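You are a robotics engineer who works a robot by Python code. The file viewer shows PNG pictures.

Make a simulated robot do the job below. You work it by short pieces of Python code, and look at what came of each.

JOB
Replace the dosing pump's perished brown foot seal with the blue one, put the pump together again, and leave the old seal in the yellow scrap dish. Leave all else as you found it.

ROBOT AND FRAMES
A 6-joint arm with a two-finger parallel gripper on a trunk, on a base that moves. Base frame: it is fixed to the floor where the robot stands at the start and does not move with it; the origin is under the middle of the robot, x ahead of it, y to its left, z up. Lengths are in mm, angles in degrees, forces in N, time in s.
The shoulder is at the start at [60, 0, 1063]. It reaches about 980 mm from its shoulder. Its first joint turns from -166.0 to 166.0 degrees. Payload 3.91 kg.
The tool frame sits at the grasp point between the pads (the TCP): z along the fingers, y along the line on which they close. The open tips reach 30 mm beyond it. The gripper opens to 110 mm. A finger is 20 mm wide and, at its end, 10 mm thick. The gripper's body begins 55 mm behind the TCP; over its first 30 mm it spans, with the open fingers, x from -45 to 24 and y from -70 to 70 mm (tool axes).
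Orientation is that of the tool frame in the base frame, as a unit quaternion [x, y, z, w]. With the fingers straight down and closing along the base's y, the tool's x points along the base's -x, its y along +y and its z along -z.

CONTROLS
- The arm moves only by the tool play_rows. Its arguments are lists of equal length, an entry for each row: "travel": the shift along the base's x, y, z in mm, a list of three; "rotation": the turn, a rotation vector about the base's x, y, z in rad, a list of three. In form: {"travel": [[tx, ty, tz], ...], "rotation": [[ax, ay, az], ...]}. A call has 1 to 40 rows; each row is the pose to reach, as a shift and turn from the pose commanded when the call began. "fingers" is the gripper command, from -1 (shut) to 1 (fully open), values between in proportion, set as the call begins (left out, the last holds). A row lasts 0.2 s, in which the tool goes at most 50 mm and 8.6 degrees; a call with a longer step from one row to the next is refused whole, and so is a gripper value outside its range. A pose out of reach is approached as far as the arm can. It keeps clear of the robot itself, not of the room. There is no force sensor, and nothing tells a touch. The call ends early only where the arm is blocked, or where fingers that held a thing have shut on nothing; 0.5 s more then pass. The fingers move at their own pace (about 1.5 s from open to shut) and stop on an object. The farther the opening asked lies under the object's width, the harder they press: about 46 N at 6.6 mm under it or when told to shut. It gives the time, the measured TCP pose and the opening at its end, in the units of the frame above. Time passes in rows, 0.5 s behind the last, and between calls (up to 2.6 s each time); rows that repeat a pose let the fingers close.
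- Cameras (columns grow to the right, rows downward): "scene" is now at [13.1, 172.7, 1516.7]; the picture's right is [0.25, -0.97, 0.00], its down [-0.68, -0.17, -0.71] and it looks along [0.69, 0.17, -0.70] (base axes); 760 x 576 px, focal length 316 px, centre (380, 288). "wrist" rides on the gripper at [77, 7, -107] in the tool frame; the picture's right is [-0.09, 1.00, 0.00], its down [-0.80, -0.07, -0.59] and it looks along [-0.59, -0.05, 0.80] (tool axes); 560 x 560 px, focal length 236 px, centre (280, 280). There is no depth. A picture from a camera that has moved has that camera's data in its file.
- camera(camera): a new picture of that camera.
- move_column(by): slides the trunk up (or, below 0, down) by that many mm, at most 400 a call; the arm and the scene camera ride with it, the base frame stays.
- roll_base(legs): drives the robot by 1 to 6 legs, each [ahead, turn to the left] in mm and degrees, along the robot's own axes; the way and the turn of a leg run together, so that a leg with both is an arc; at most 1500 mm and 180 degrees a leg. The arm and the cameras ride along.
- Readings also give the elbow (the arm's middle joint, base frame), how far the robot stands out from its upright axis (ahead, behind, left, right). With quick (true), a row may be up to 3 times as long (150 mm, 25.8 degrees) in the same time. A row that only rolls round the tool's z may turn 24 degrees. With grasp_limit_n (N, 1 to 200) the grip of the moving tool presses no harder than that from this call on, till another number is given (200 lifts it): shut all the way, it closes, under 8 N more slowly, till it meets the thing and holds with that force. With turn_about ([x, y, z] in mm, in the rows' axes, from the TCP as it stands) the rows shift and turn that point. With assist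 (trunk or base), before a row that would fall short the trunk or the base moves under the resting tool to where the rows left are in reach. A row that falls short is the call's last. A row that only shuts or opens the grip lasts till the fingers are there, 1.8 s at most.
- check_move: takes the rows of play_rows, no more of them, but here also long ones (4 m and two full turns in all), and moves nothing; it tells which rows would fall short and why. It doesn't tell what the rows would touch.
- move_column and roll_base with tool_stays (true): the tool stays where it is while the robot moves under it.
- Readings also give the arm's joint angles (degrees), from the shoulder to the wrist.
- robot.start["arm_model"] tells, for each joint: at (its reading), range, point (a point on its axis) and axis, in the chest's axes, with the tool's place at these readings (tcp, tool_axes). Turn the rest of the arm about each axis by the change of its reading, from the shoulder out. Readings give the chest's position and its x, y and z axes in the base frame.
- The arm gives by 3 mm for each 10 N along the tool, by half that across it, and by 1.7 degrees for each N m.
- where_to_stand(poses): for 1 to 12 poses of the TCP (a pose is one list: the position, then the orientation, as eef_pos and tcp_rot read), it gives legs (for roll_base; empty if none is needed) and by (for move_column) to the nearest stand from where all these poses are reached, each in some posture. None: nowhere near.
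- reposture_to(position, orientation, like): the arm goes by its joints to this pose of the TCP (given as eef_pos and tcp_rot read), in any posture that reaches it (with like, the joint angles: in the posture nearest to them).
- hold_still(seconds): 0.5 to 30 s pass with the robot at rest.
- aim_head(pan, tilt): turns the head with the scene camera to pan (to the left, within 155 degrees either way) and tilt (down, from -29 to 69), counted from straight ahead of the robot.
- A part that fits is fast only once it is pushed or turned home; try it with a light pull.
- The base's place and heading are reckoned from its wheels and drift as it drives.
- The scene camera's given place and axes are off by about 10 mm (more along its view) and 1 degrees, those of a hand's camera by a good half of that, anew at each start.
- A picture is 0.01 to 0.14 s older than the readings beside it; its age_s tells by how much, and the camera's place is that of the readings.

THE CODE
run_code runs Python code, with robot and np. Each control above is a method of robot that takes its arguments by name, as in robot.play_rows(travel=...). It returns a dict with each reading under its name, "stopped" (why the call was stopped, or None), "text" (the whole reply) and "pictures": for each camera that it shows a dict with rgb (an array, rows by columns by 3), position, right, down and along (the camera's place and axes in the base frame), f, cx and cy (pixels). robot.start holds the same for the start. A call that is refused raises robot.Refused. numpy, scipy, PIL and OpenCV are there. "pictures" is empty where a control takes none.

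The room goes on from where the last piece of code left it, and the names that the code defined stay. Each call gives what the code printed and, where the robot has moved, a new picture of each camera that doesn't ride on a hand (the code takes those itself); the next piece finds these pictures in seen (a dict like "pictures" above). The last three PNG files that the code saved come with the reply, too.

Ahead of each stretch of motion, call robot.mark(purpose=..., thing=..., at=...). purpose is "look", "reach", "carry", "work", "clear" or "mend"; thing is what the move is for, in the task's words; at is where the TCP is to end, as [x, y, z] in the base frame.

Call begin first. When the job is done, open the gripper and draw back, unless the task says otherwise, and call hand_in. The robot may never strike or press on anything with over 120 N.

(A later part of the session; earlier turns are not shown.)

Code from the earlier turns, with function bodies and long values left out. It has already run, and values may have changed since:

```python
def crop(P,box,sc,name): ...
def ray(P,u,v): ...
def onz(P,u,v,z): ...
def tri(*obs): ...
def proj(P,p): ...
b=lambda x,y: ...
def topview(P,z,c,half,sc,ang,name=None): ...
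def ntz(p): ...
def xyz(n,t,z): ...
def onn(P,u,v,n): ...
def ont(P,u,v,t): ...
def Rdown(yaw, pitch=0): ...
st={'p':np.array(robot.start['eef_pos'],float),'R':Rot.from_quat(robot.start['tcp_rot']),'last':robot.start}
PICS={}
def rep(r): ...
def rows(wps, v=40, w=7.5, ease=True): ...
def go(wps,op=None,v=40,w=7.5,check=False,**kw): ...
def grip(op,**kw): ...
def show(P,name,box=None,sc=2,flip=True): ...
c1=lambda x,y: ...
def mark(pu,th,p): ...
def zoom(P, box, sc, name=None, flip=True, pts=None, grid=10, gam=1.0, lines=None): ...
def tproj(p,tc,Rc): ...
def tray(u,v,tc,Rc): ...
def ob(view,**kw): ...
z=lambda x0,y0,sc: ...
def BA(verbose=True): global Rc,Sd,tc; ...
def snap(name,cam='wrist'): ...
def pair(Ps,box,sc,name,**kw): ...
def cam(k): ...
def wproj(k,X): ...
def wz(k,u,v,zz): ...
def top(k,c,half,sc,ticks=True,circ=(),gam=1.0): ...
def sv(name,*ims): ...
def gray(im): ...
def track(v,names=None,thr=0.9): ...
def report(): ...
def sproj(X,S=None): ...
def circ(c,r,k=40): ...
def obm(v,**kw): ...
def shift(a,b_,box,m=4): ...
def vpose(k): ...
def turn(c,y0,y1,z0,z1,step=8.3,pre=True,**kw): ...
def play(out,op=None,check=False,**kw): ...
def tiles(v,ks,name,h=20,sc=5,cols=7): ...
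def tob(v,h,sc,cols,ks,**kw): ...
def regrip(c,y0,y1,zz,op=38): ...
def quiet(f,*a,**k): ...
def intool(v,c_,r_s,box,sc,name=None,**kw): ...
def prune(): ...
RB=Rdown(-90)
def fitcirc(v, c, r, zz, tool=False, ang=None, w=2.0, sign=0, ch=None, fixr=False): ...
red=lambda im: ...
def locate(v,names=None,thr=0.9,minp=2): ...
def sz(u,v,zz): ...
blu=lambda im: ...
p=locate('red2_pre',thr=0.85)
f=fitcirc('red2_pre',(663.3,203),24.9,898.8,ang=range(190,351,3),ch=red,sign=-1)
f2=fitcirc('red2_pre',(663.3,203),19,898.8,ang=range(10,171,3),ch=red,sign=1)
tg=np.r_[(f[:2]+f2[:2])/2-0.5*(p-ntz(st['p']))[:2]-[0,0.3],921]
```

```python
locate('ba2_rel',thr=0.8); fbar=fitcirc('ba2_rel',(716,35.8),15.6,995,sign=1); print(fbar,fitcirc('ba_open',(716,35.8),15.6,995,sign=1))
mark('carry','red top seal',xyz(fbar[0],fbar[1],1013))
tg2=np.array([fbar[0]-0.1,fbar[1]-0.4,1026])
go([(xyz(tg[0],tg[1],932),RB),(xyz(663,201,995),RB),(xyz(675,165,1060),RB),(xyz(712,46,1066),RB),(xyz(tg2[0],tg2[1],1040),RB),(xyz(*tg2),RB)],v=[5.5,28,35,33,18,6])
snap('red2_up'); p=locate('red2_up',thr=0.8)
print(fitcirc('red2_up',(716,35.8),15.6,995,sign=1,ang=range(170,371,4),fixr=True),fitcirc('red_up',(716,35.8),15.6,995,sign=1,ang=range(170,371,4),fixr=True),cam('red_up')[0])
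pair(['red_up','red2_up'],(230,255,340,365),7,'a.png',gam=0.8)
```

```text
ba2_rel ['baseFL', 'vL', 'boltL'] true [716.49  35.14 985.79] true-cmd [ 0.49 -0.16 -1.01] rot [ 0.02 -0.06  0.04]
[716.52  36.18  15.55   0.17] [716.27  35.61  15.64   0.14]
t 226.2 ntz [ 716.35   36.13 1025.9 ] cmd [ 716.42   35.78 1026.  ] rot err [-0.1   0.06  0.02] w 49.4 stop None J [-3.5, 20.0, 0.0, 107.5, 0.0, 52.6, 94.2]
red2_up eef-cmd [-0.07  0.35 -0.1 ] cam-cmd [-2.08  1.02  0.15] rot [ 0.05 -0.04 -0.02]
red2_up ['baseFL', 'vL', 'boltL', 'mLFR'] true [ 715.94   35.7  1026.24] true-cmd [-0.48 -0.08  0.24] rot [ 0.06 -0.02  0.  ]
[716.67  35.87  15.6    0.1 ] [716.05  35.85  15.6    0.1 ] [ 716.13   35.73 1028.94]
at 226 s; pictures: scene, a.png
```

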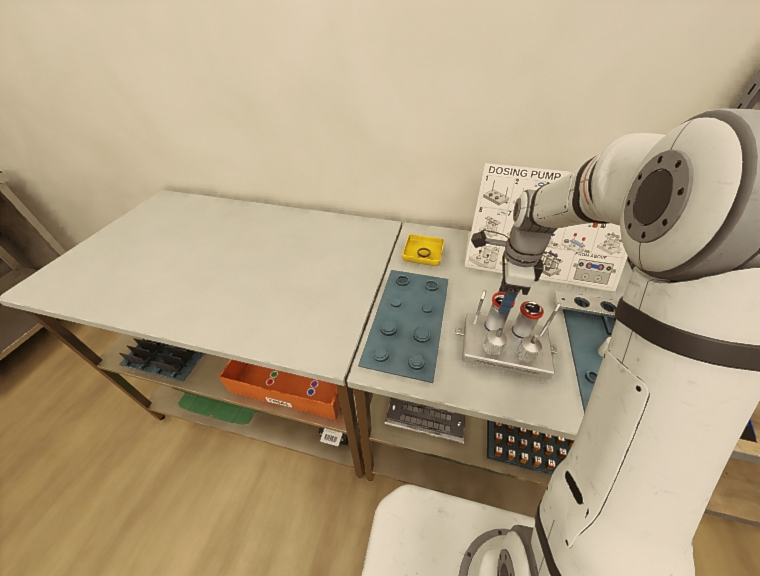

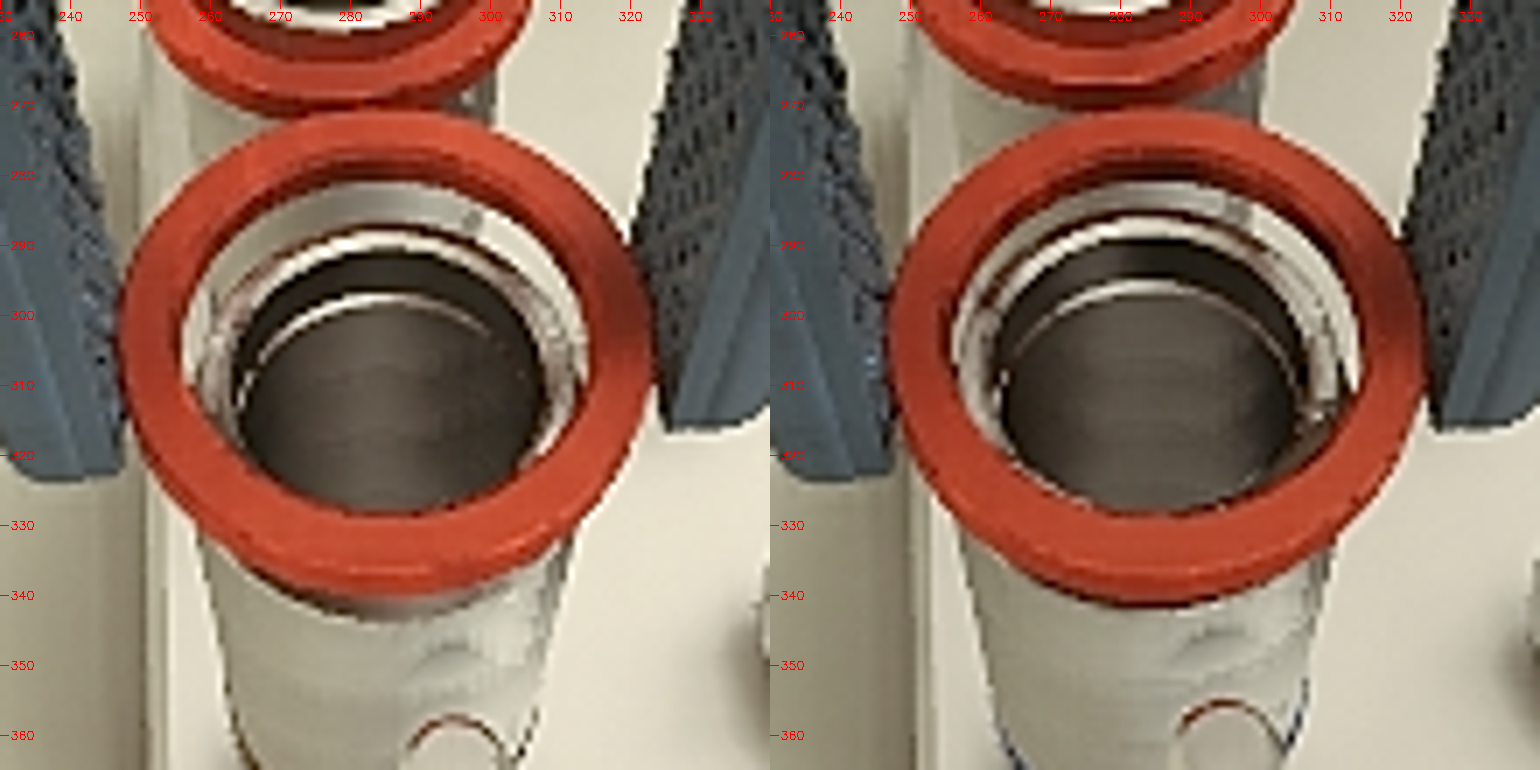

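```python
go([(xyz(717.0,35.7,1024),RB),(xyz(717.0,35.7,1012),RB)],v=[2,2]); snap('red2_set'); p=locate('red2_set',thr=0.8)
pair(['red_grip','red2_set'],(230,255,340,365),7,'a.png',gam=0.8)
```

```text
t 228.0 ntz [ 718.46   33.8  1011.7 ] cmd [ 717.    35.7 1012. ] rot err [-0.1   0.06  0.02] w 49.4 stop None J [-3.3, 21.3, 0.0, 108.0, 0.0, 50.7, 94.1]
red2_set eef-cmd [ 1.46 -1.9  -0.3 ] cam-cmd [-0.65 -0.71 -0.04] rot [ 0.12 -0.01  0.06]
red2_set ['baseFL', 'vL', 'boltL'] true [ 717.67   34.82 1011.97] true-cmd [ 0.67 -0.88 -0.03] rot [ 0.12 -0.02  0.07]
at 228 s; pictures: scene, a.png
```

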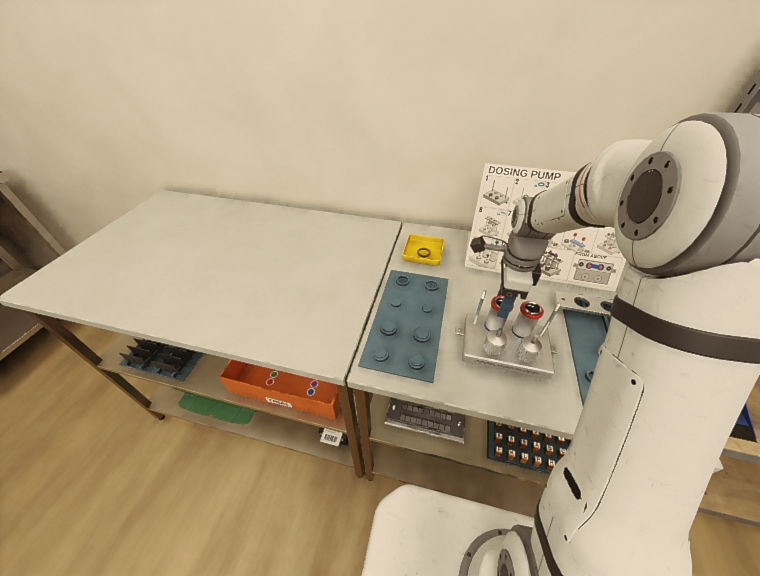

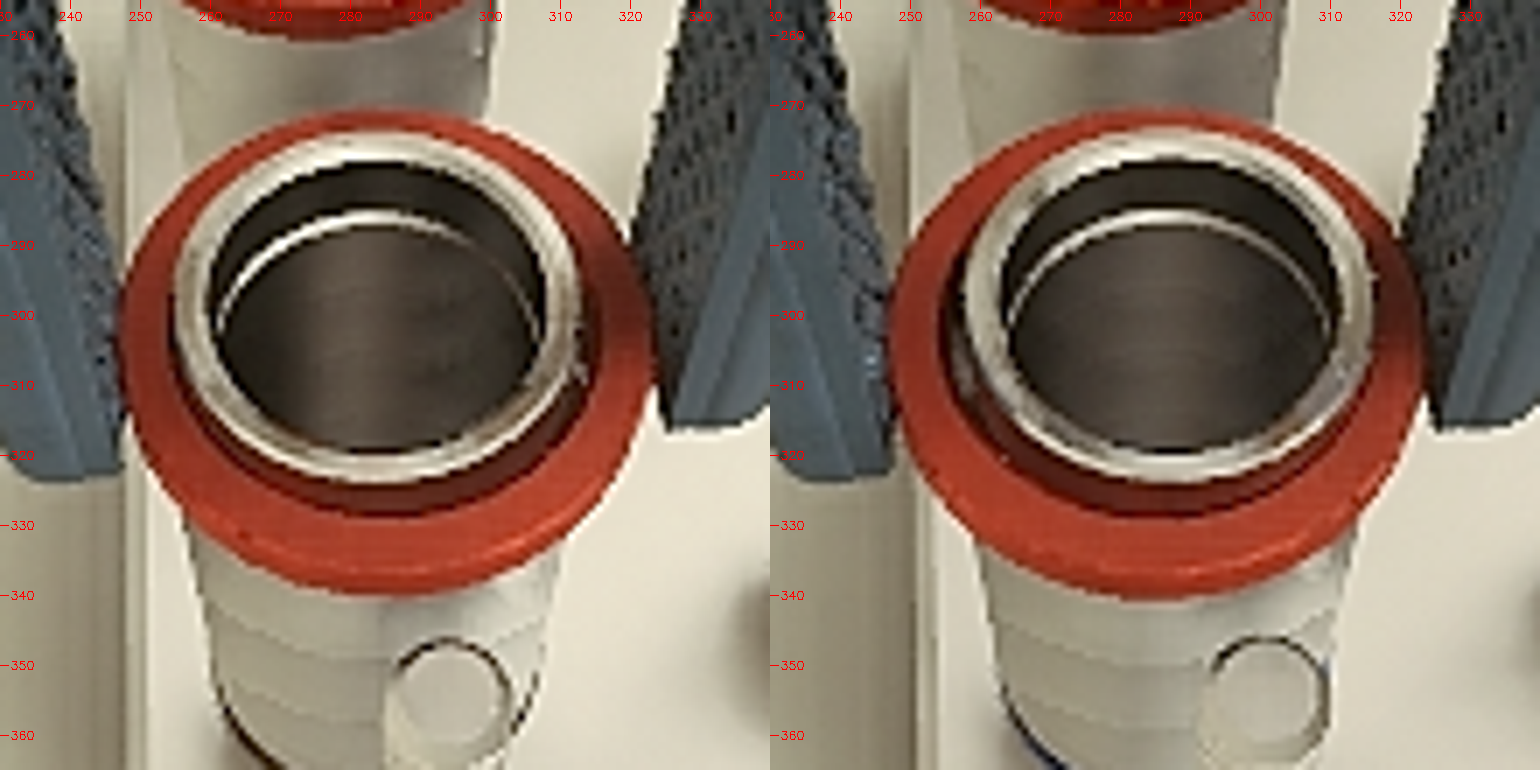

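```python
play([(xyz(716.0,36.0,1012),RB)])
mark('clear','red top seal',xyz(716.2,35.6,1042))
grip(70)
go([(xyz(716.2,35.6,1042),RB)],v=16); snap('ba3'); locate('ba3',thr=0.8)
print('barrels',fitcirc('ba3',(716,35.8),15.6,995,sign=1),fitcirc('ba3',(716,-28.2),15.6,995,sign=1),'before',fitcirc('ba_pre',(716,35.8),15.6,995,sign=1),fitcirc('ba_pre',(716,-28.2),15.6,995,sign=1))
pair(['ba_pre','ba3'],(235,230,335,390),6,'a.png',gam=0.8)
mark('reach','bridge plate',xyz(860,-223,923.6))
go([(xyz(735,25,1070),RB),(xyz(810,-50,1075),RB),(xyz(850,-190,1040),RB),(xyz(860,-223,975),RB),(xyz(859.8,-223,940),RB),(xyz(859.8,-223,923.6),RB)],v=[22,35,40,35,20,9])
snap('br2_open'); print(shift('br_rail','br2_open',(285,428,316,462),m=8),vpose('br2_open')[0]); pair(['br_set','br2_open'],(200,220,400,530),3.6,'b.png',grid=20)
```

```text
t 228.5 ntz [ 716.99   35.6  1012.5 ] cmd [ 716.   36. 1012.] rot err [-0.06 -0.1   0.02] w 49.4 stop None J [-3.4, 21.1, 0.0, 108.3, 0.0, 50.5, 94.2]
t 229.2 ntz [ 717.12   35.65 1012.3 ] cmd [ 716.   36. 1012.] rot err [-0.06 -0.1   0.02] w 70.6 stop None J [-3.4, 21.1, 0.0, 108.3, 0.0, 50.5, 94.2]
t 230.4 ntz [ 717.01   34.49 1041.9 ] cmd [ 716.2   35.6 1042. ] rot err [-0.06 -0.1   0.02] w 70.6 stop None J [-3.3, 18.8, 0.0, 106.4, 0.0, 54.7, 94.1]
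ba3 eef-cmd [ 0.81 -1.11 -0.1 ] cam-cmd [-0.66 -1.95 -0.96] rot [ 0.13 -0.05  0.05]
ba3 ['baseFL', 'vL', 'mLFR'] true [ 716.2    34.15 1041.58] true-cmd [ 0.   -1.45 -0.42] rot [ 0.11 -0.07  0.04]
barrels [716.64  36.31  15.81   0.18] [716.18 -28.03  15.44   0.12] before [716.16  36.2   15.83   0.17] [716.42 -28.23  15.46   0.17]
t 234.4 ntz [ 859.85 -223.28  922.  ] cmd [ 859.8 -223.   923.6] rot err [-0.1   0.06  0.02] w 70.6 stop None J [20.3, 50.7, 0.0, 70.5, 0.0, 58.8, 70.5]
br2_open eef-cmd [ 0.05 -0.28 -1.6 ] cam-cmd [-0.64  0.46 -0.77] rot [0.   0.13 0.06]
(1.125, 3.0, 0.98) [ 859.58 -222.89  923.02]
at 234 s; pictures: scene, a.png, b.png
```

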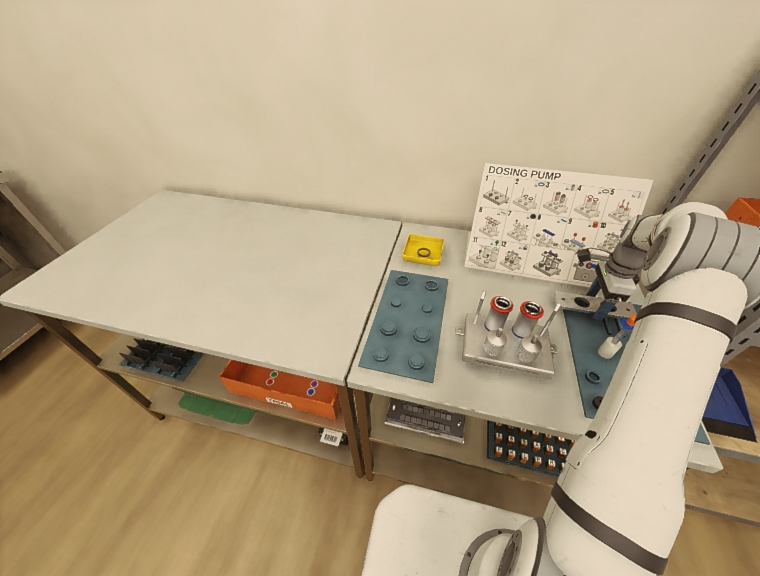

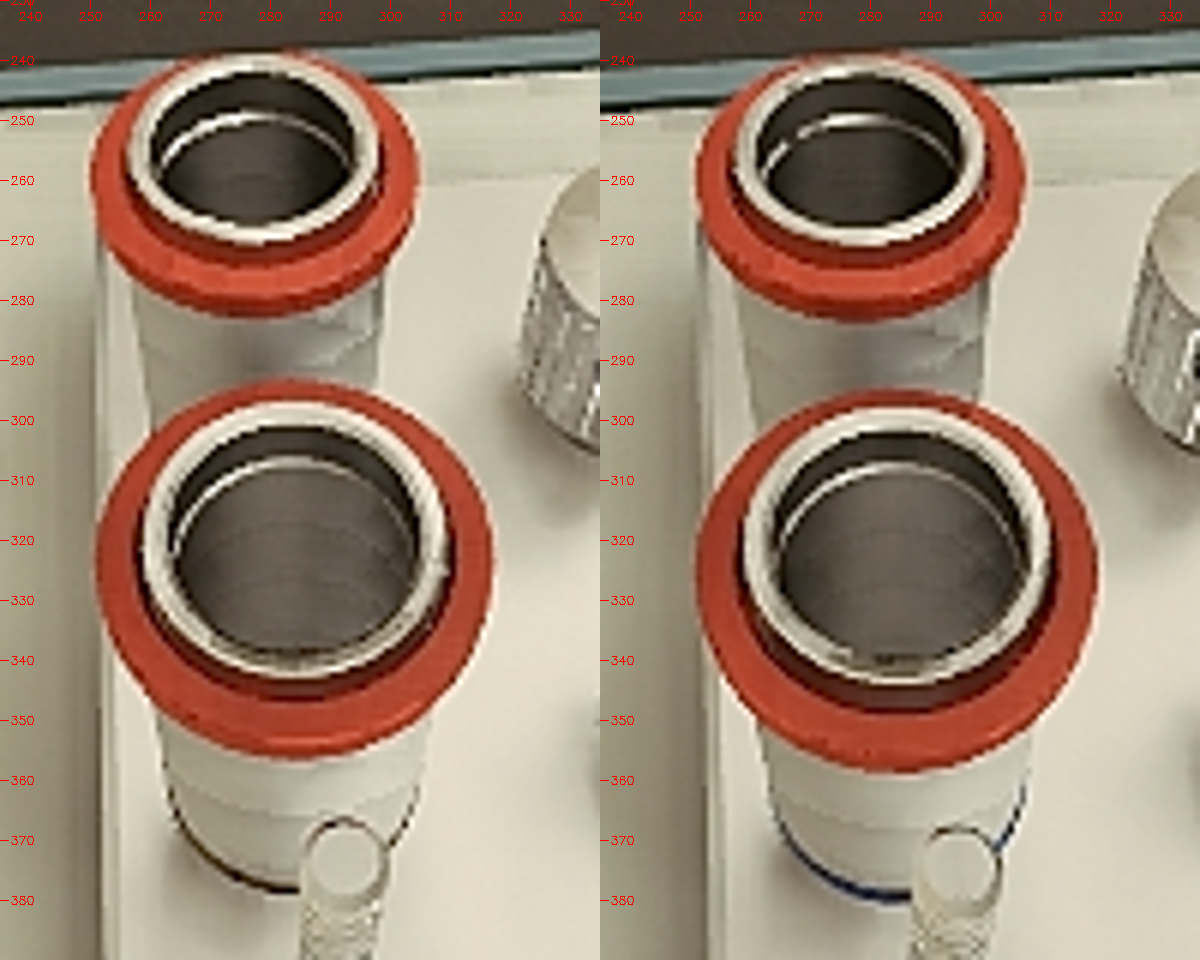

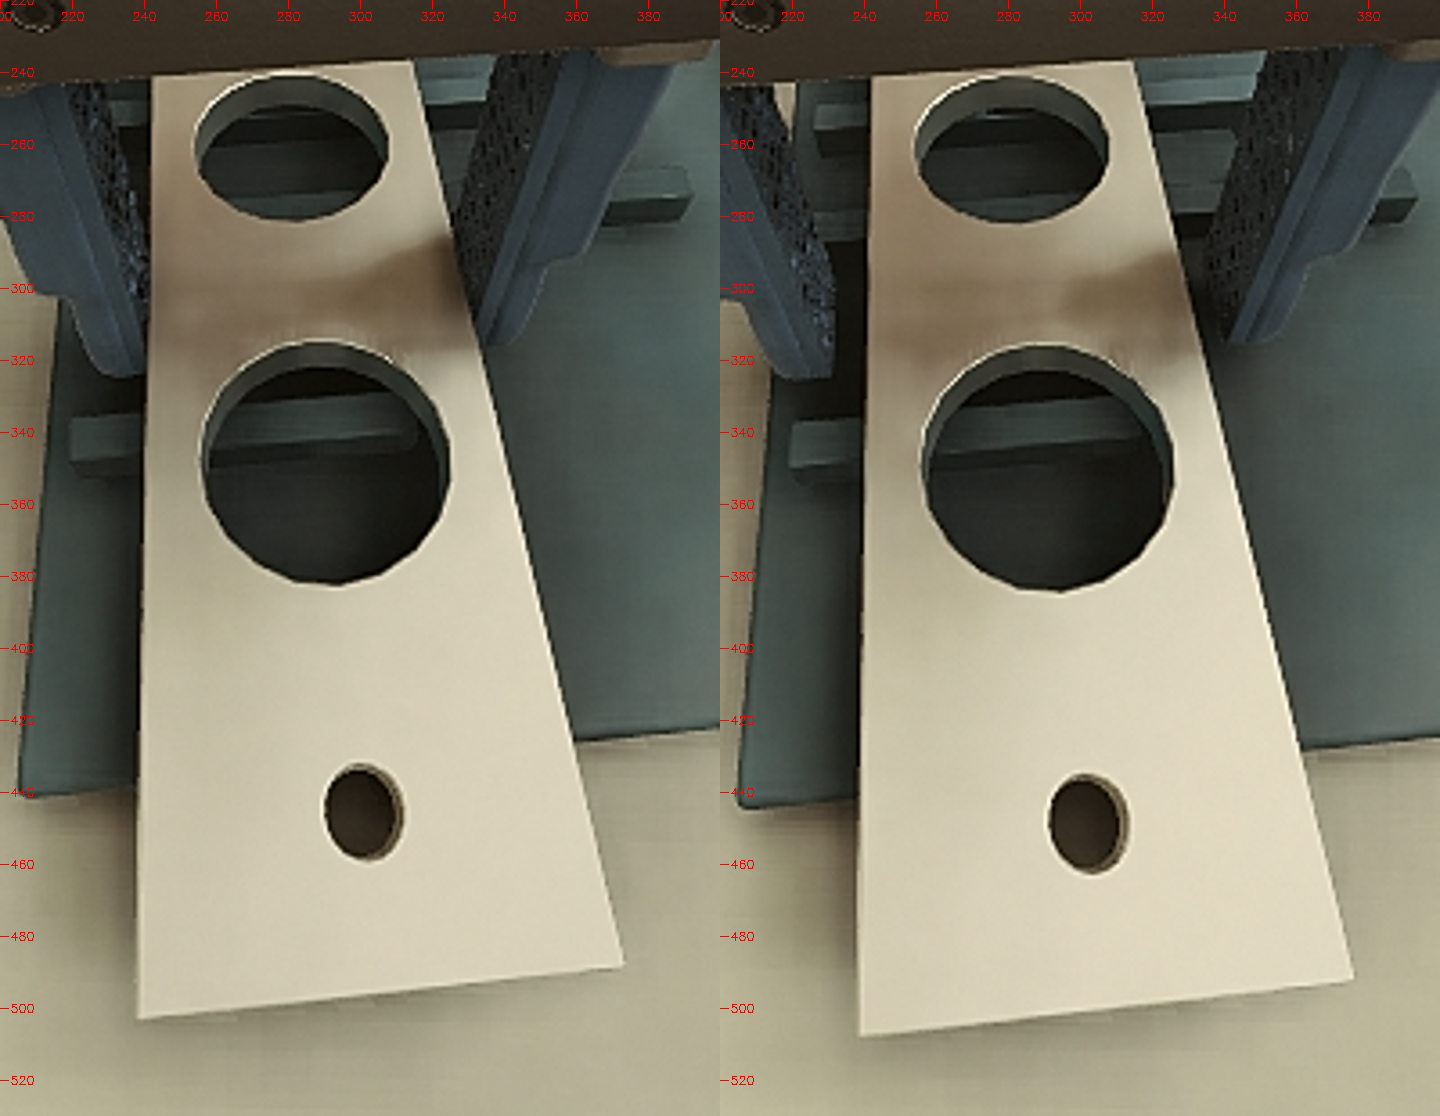

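```python
grip(0,grasp_limit_n=40); snap('br2_grip')
def brfit(v,zz):
    return [fitcirc(v,c_,r,zz,True,sign=1,w=1.8) for c_,r in [((78.5,0),5),((32.3,0),19.2),((-31.7,0),19.2)]]
for v,zz in [('br_rail',18.7),('br2_grip',18.7),('br2_grip',17.7)]: print(v,zz,*brfit(v,zz))
mark('carry','bridge plate',xyz(716.2,2.7,1018.5))
go([(xyz(859.8,-223,940),RB),(xyz(860,-220,975),RB),(xyz(858,-200,1020),RB),(xyz(835,-100,1072),RB),(xyz(730,0,1076),RB),(xyz(716.2,2.7,1066),RB),(xyz(716.2,2.7,1054.5),RB)],v=[9,20,30,35,33,12,5])
snap('br2_up'); pair(['br_up35','br2_up'],(200,220,400,530),3.6,'a.png',grid=20)
pair(['br_up35','br2_up'],(282,425,322,465),16,'b.png',grid=5); pair(['br_up35','br2_up'],(255,238,305,285),14,'c.png',grid=5)
```

```text
t 235.7 ntz [ 859.9  -223.42  921.6 ] cmd [ 859.8 -223.   923.6] rot err [-0.1   0.06  0.02] w 55.3 stop None J [20.3, 50.7, 0.0, 70.4, 0.0, 58.9, 70.5]
br2_grip eef-cmd [ 0.1  -0.42 -2.  ] cam-cmd [-0.68  0.34 -1.17] rot [0.01 0.17 0.06]
br_rail 18.7 [77.45  0.48  4.9   0.09] [31.81  0.3  19.25  0.09] [-31.96  -0.03  19.24   0.09]
br2_grip 18.7 [78.52  0.15  4.93  0.01] [32.46  0.11 19.43  0.1 ] [-31.75  -0.04  19.38   0.09]
br2_grip 17.7 [78.53  0.22  4.9   0.01] [32.84  0.18 19.28  0.09] [-30.89   0.05  19.23   0.09]
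t 240.1 ntz [ 717.17    3.22 1054.8 ] cmd [ 716.2    2.7 1054.5] rot err [-0.19  0.12  0.02] w 55.3 stop None J [0.4, 17.7, 0.0, 105.6, 0.0, 56.7, 90.4]
br2_up eef-cmd [0.97 0.52 0.3 ] cam-cmd [-1.57  1.32  1.25] rot [ 0.05 -0.03 -0.03]
at 240 s; pictures: scene, a.png, b.png, c.png
```

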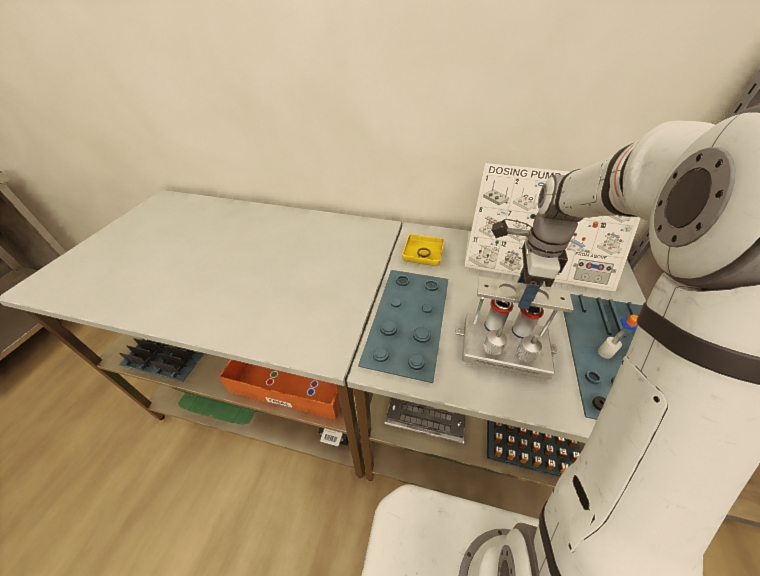

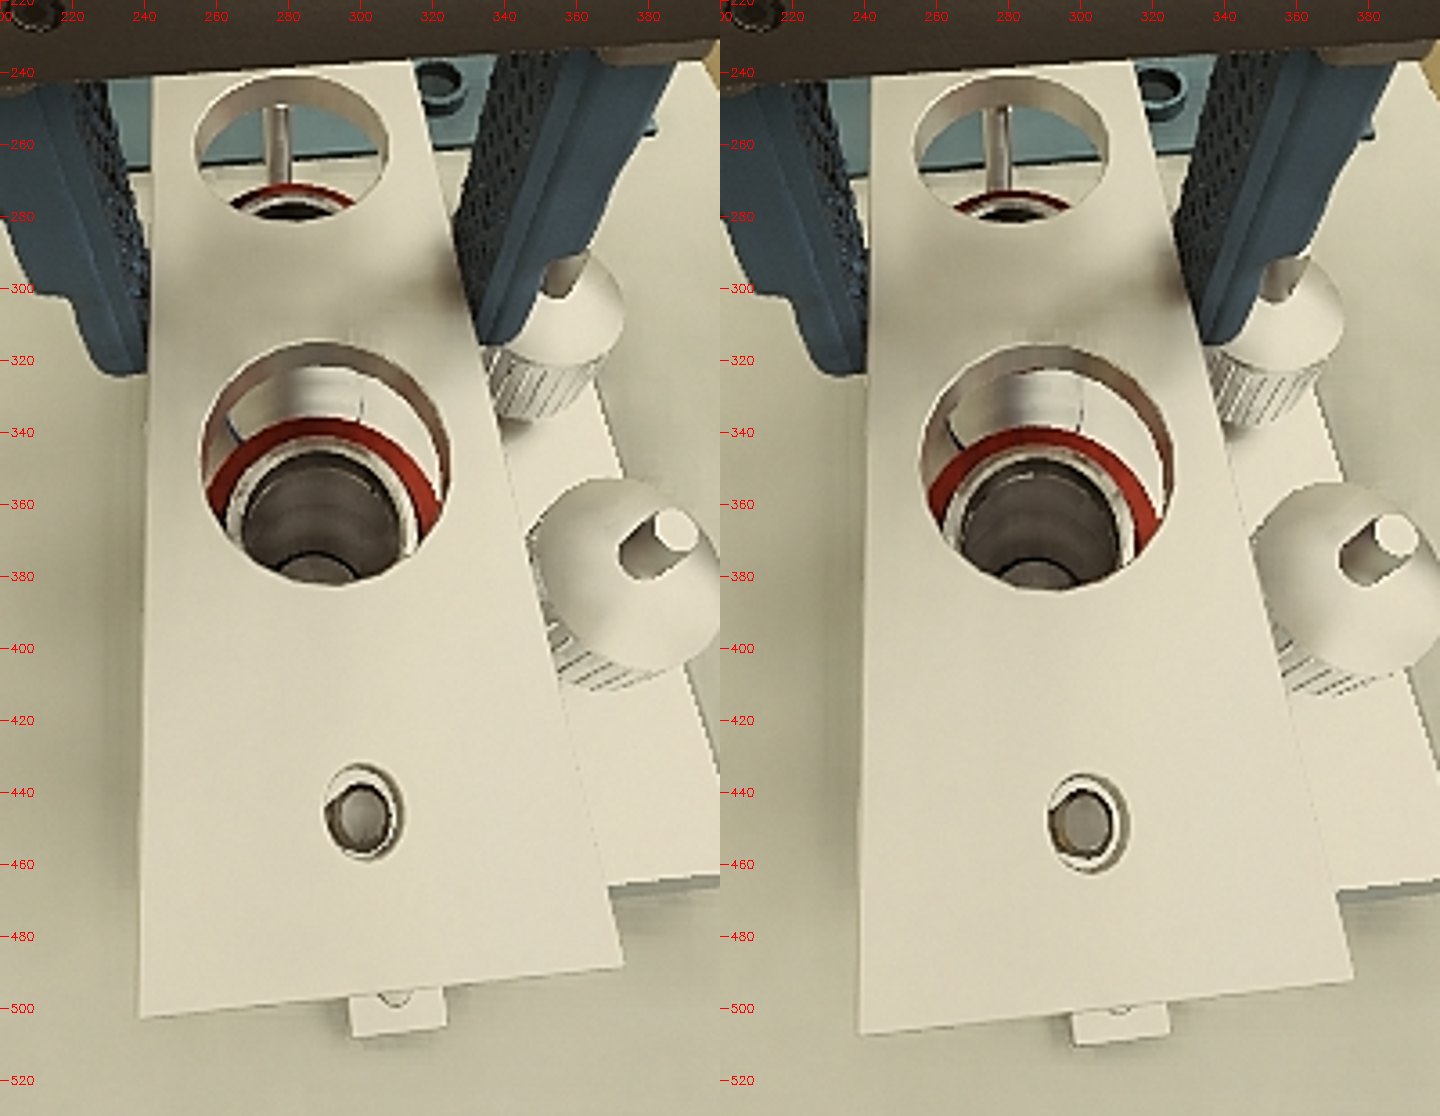

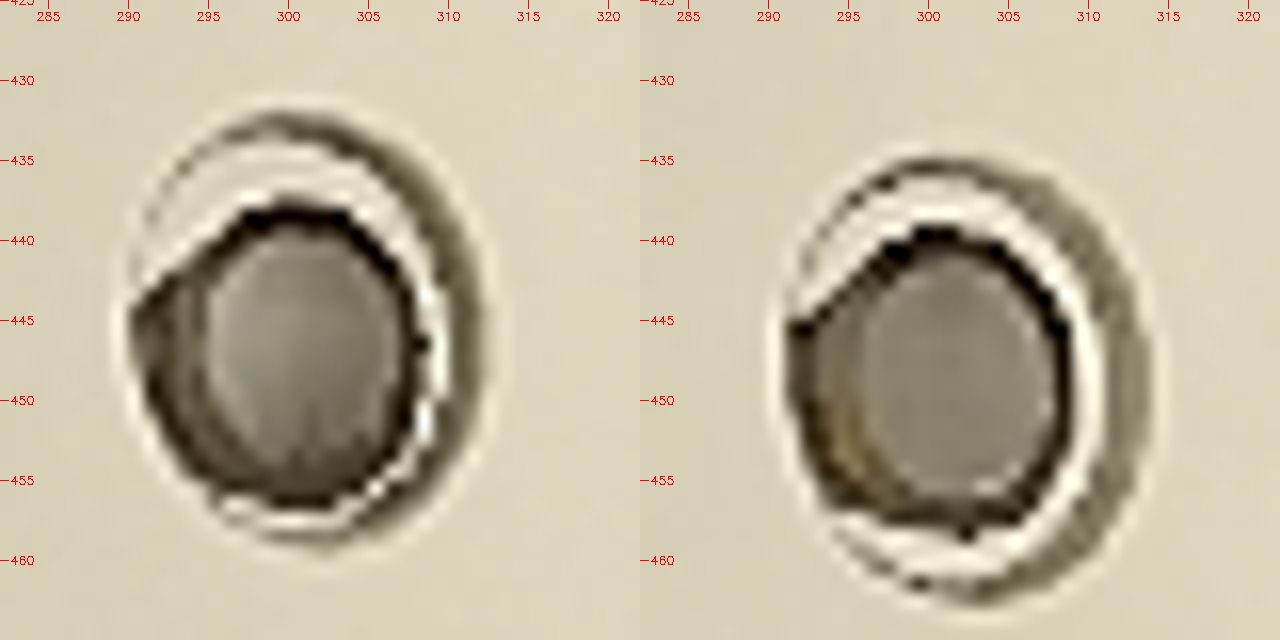

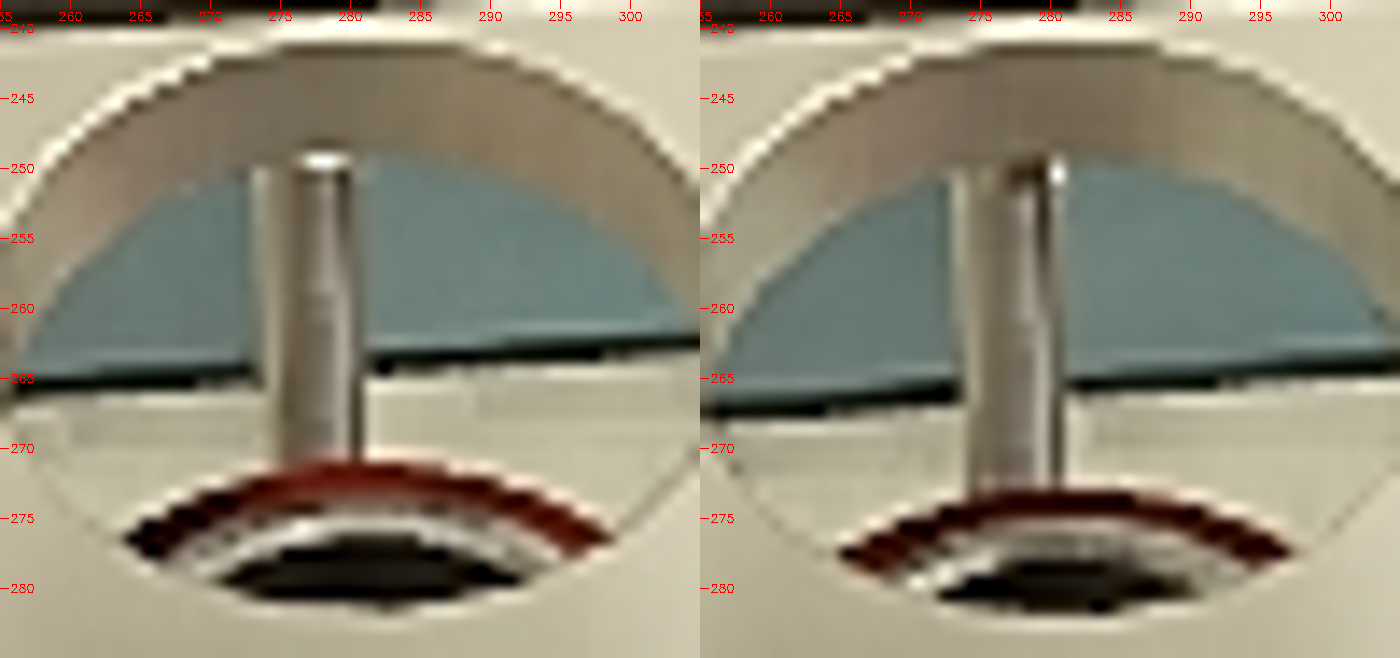

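```python
go([(xyz(716.2,2.7,1042),RB)],v=2.2); snap('br2_in'); p=vpose('br2_in')[0]; s1=shift('br2_up','br2_in',(232,490,262,515)); print(p,s1)
if p[2]<1044 and abs(s1[1])<1:
    go([(xyz(716.2,2.7,1026),RB),(xyz(716.2,2.7,1016.5),RB)],v=[4,2]); snap('br2_set'); print(vpose('br2_set')[0],shift('br2_up','br2_set',(232,490,262,515)))
    pair(['br_grip','br2_set'],(200,220,400,530),3.6,'a.png',grid=20)
else: pair(['br2_up','br2_in'],(200,220,400,530),3.6,'a.png',grid=20)
```

```text
t 241.6 ntz [ 716.63    3.03 1041.7 ] cmd [ 716.2    2.7 1042. ] rot err [0.   0.   0.18] w 55.3 stop None J [0.4, 18.7, 0.0, 106.5, 0.0, 54.9, 90.4]
br2_in eef-cmd [ 0.43  0.33 -0.3 ] cam-cmd [-1.5   1.15  0.55] rot [0.06 0.08 0.08]
[ 715.75    3.18 1042.14] (0.0, 0.0, 0.99)
t 243.6 ntz [ 716.55    2.63 1018.7 ] cmd [ 716.2    2.7 1016.5] rot err [0.   0.   0.18] w 55.3 stop None J [0.4, 20.4, 0.0, 108.1, 0.0, 51.5, 90.3]
br2_set eef-cmd [ 0.35 -0.07  2.2 ] cam-cmd [0.45 0.54 1.69] rot [0.02 0.04 0.1 ]
[ 716.62    3.03 1018.37] (-0.125, 0.125, 0.98)
at 244 s; pictures: scene, a.png
```

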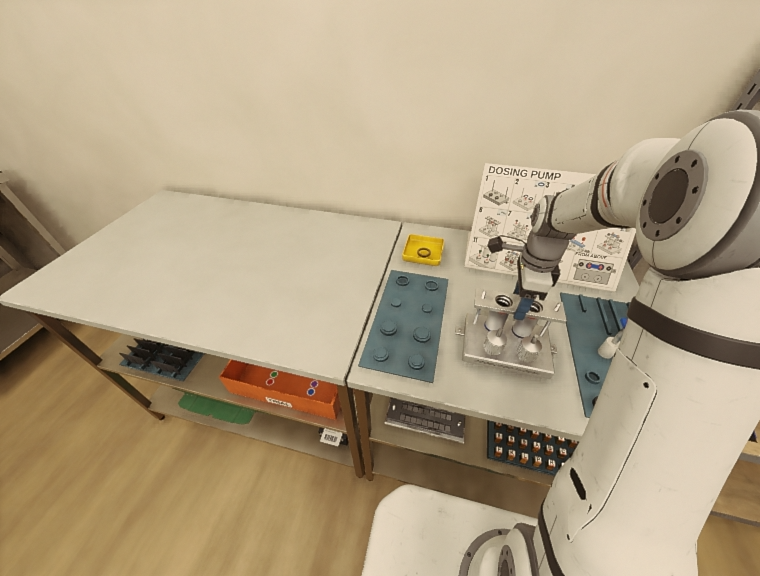

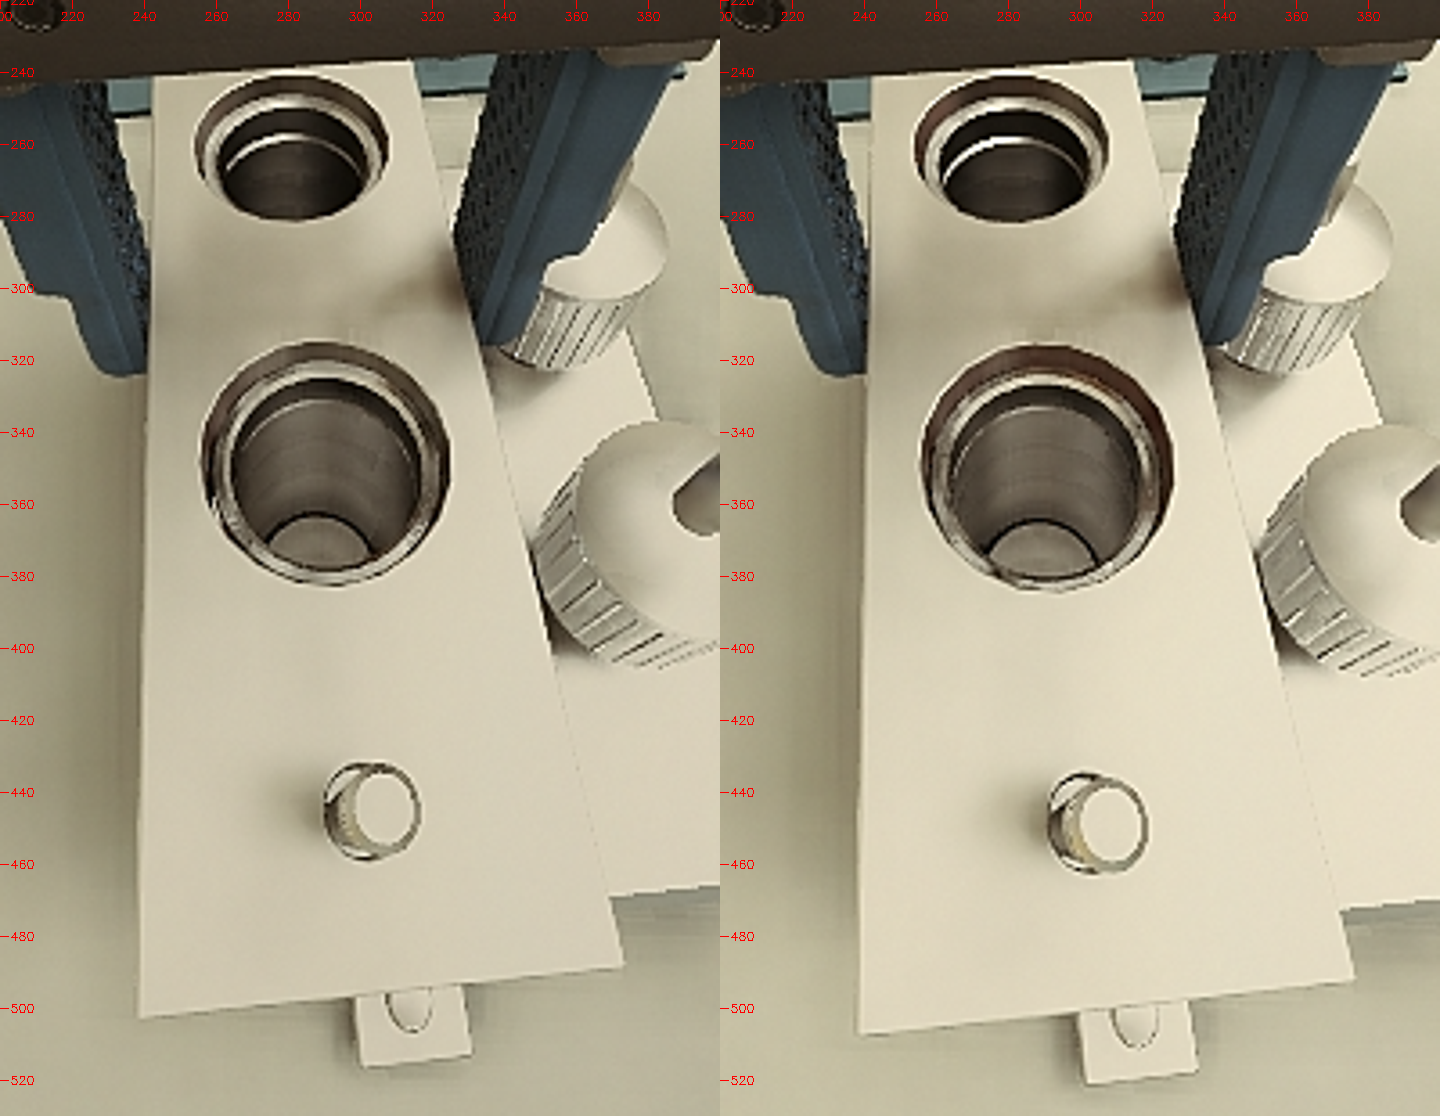

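```python
mark('clear','bridge plate',xyz(716.2,2.7,1055))
play([(xyz(716.2,2.7,1018.3),RB)],op=72)
go([(xyz(716.2,3.2,1055),RB)],v=19); snap('br2_rel'); locate('br2_rel',thr=0.8)
print(fitcirc('br2_rel',(716,35.8),19.2,1000.9,sign=1),fitcirc('br_pre',(716,35.8),19.2,1000.9,sign=1))
mark('reach','left black nut',xyz(575,-181.7,916))
go([(xyz(700,-15,1072),Rdown(-82)),(xyz(590,-150,1050),Rdown(-30)),(xyz(575,-181.7,960),Rdown(-3)),(xyz(574.8,-181.7,936),Rdown(0))],v=[22,35,35,14],w=8.4,op=42)
snap('nL2_pre'); tiles('nL2_pre',['pin3','pin4','mRFL','big1'],'c.png',h=15,sc=12,cols=4)
rg=lambda im:im[...,0]-im[...,1]
f=fitcirc('nL2_pre',(574.8,-181.7),13.4,900,ang=range(-80,81,3),ch=rg,sign=-1,fixr=True); print(f,cam('nL2_pre')[0])
sv('a.png',top('nL2_pre',[574.8,-181.7,900],25,14,circ=[(f[0],f[1],13.4),(f[0],f[1],5)],gam=0.7)); pair(['br_pre','br2_rel'],(230,225,370,500),4,'b.png',grid=20)
```

```text
t 244.5 ntz [ 716.78    2.63 1018.4 ] cmd [ 716.2    2.7 1018.3] rot err [0.   0.   0.18] w 72.4 stop None J [0.4, 20.4, 0.0, 108.1, 0.0, 51.4, 90.3]
t 246.0 ntz [ 716.92    4.11 1055.7 ] cmd [ 716.2    3.2 1055. ] rot err [0.   0.   0.18] w 72.4 stop None J [0.3, 17.8, 0.0, 105.6, 0.0, 56.6, 90.4]
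br2_rel eef-cmd [0.72 0.91 0.7 ] cam-cmd [-1.1   0.89  0.84] rot [ 0.05 -0.13  0.15]
br2_rel ['mRBL', 'baseFL', 'rodL', 'vL'] true [ 716.33    3.51 1055.51] true-cmd [0.13 0.31 0.51] rot [ 0.   -0.14  0.09]
[716.53  35.17  19.35   0.11] [715.86  35.6   19.35   0.09]
t 249.5 ntz [ 573.5  -181.61  936.6 ] cmd [ 574.8 -181.7  936. ] rot err [-0.19  0.31 -0.01] w 42.5 stop None J [28.4, 17.8, 0.0, 129.2, -0.2, 33.3, -27.5]
nL2_pre eef-cmd [-1.3   0.09  0.6 ] cam-cmd [-0.39  0.27  0.89] rot [ 0.1   0.38 -0.01]
[ 575.29 -181.61   13.4     0.15] [ 574.41 -181.59  936.44]
at 249 s; pictures: scene, c.png, a.png, b.png
```

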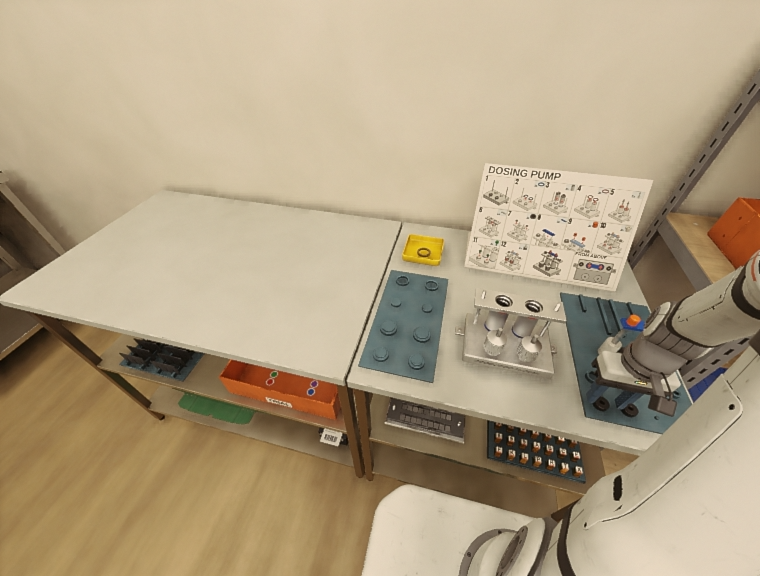

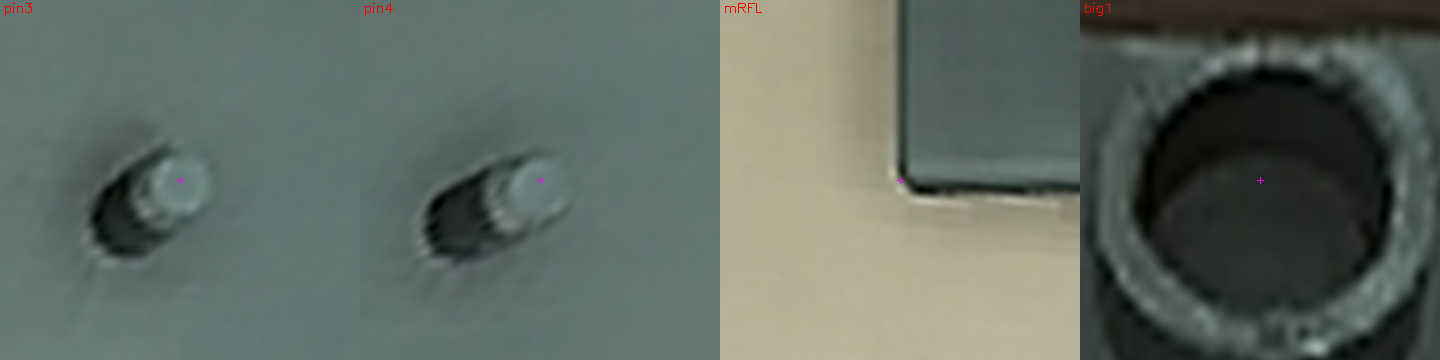

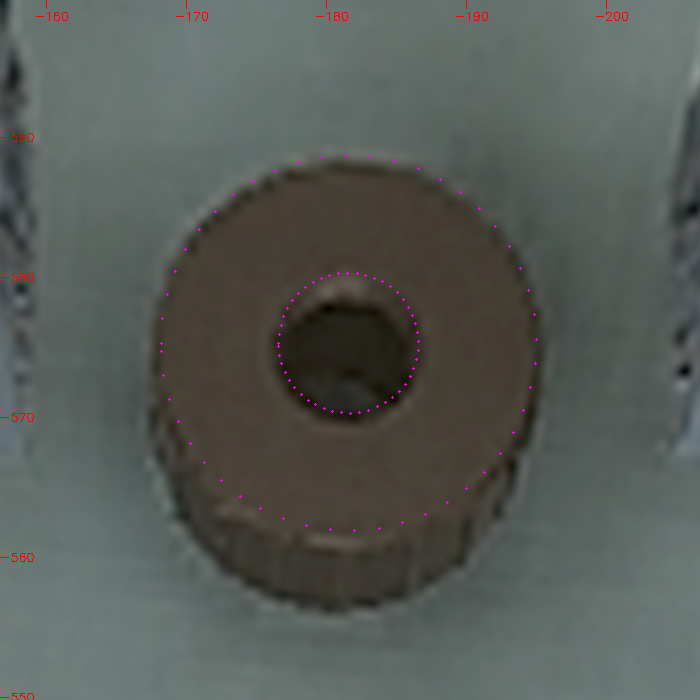

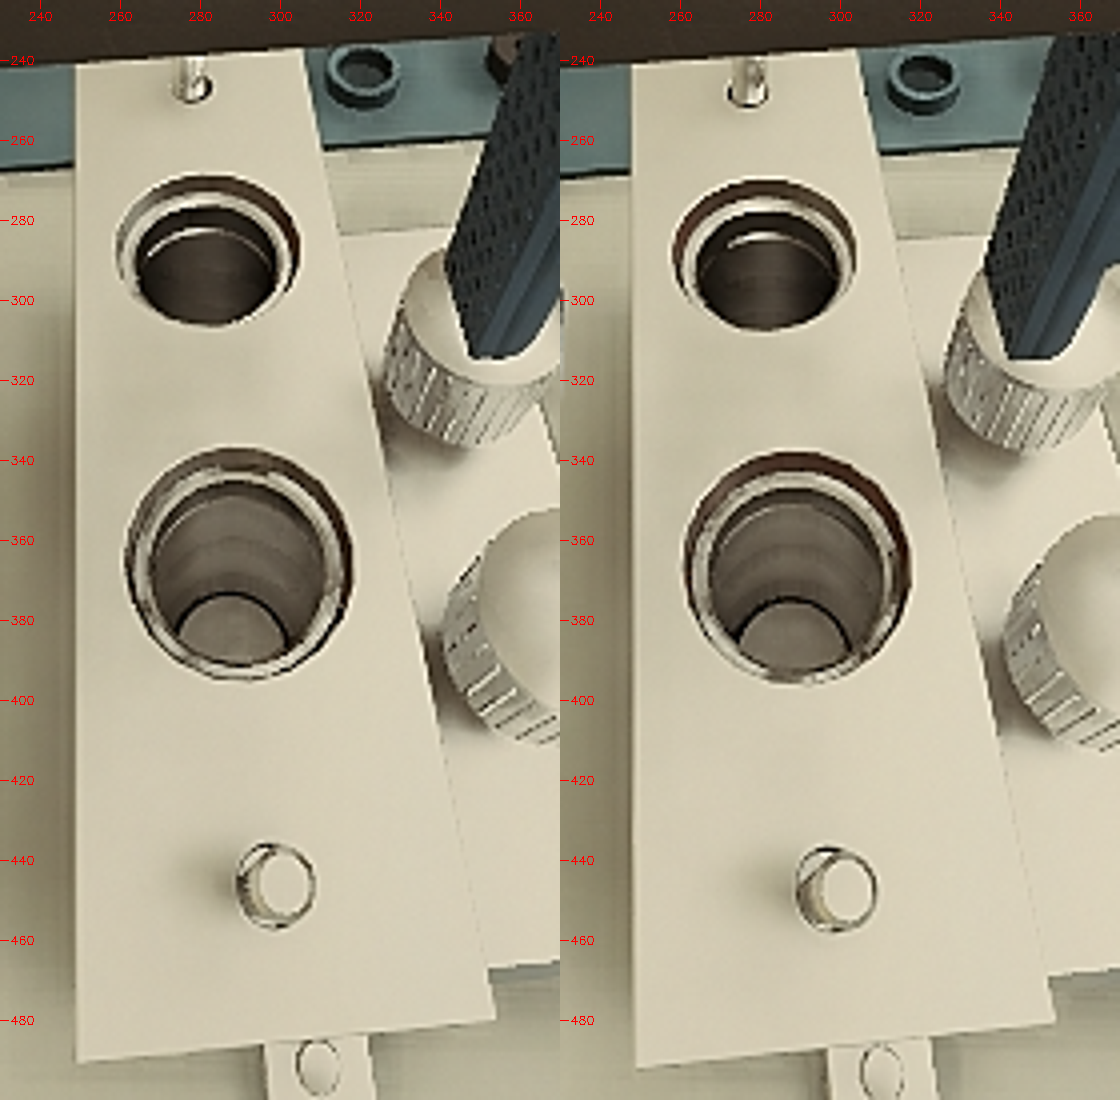

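```python
go([(xyz(575.2,-181.6,916.0),Rdown(0))],v=8,op=38)
grip(0,grasp_limit_n=40); snap('nL2_grip'); print(vpose('nL2_grip')[0],shift('nR_set','nL2_grip',(270,272,300,328)))
if 23<st['last']['width']<28:
    mark('carry','left black nut',xyz(716,81.5,1038))
    go([(xyz(575.2,-181.6,928),Rdown(0)),(xyz(576,-181,960),Rdown(8)),(xyz(590,-160,1038),Rdown(42)),(xyz(680,10,1074),Rdown(135)),(xyz(716.1,81.4,1070),Rdown(180)),(xyz(716.1,81.4,1059),Rdown(180))],v=[6,25,32,35,30,5],w=8.4)
    snap('nL2_up'); locate('nL2_up',thr=0.8); show(PICS['nL2_up'],'a.png'); tiles('nL2_up',['rodR','boltL','vL','tsL','discL'],'b.png',h=18,sc=8,cols=5)
```

```text
t 250.3 ntz [ 576.15 -182.09  917.  ] cmd [ 575.2 -181.6  916. ] rot err [-0.19  0.31 -0.01] w 37.4 stop None J [28.3, 20.6, 0.0, 129.7, -0.2, 30.0, -27.4]
t 251.3 ntz [ 575.83 -182.05  917.1 ] cmd [ 575.2 -181.6  916. ] rot err [-0.19  0.31 -0.01] w 25.1 stop None J [28.3, 20.6, 0.0, 129.8, -0.3, 30.0, -27.4]
nL2_grip eef-cmd [ 0.63 -0.45  1.1 ] cam-cmd [-0.83 -0.16 -0.81] rot [0.02 0.38 0.09]
[ 575.02 -181.74  915.92] (0.0, 0.375, 0.94)
t 257.7 ntz [ 718.21   81.71 1059.  ] cmd [ 716.1   81.4 1059. ] rot err [-0.09 -0.14  0.13] w 25.1 stop None J [-8.8, 18.4, 0.0, 104.0, -0.2, 57.5, -170.4]
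nL2_up eef-cmd [2.11 0.31 0.  ] cam-cmd [-1.25  1.74  0.47] rot [-0.11 -0.1   0.12]
nL2_up ['discL', 'tsL', 'mRFL', 'pin1', 'fsR'] true [ 716.05   81.7  1059.13] true-cmd [-0.05  0.3   0.13] rot [-0.14 -0.09  0.07]
at 258 s; pictures: scene, a.png, b.png
```

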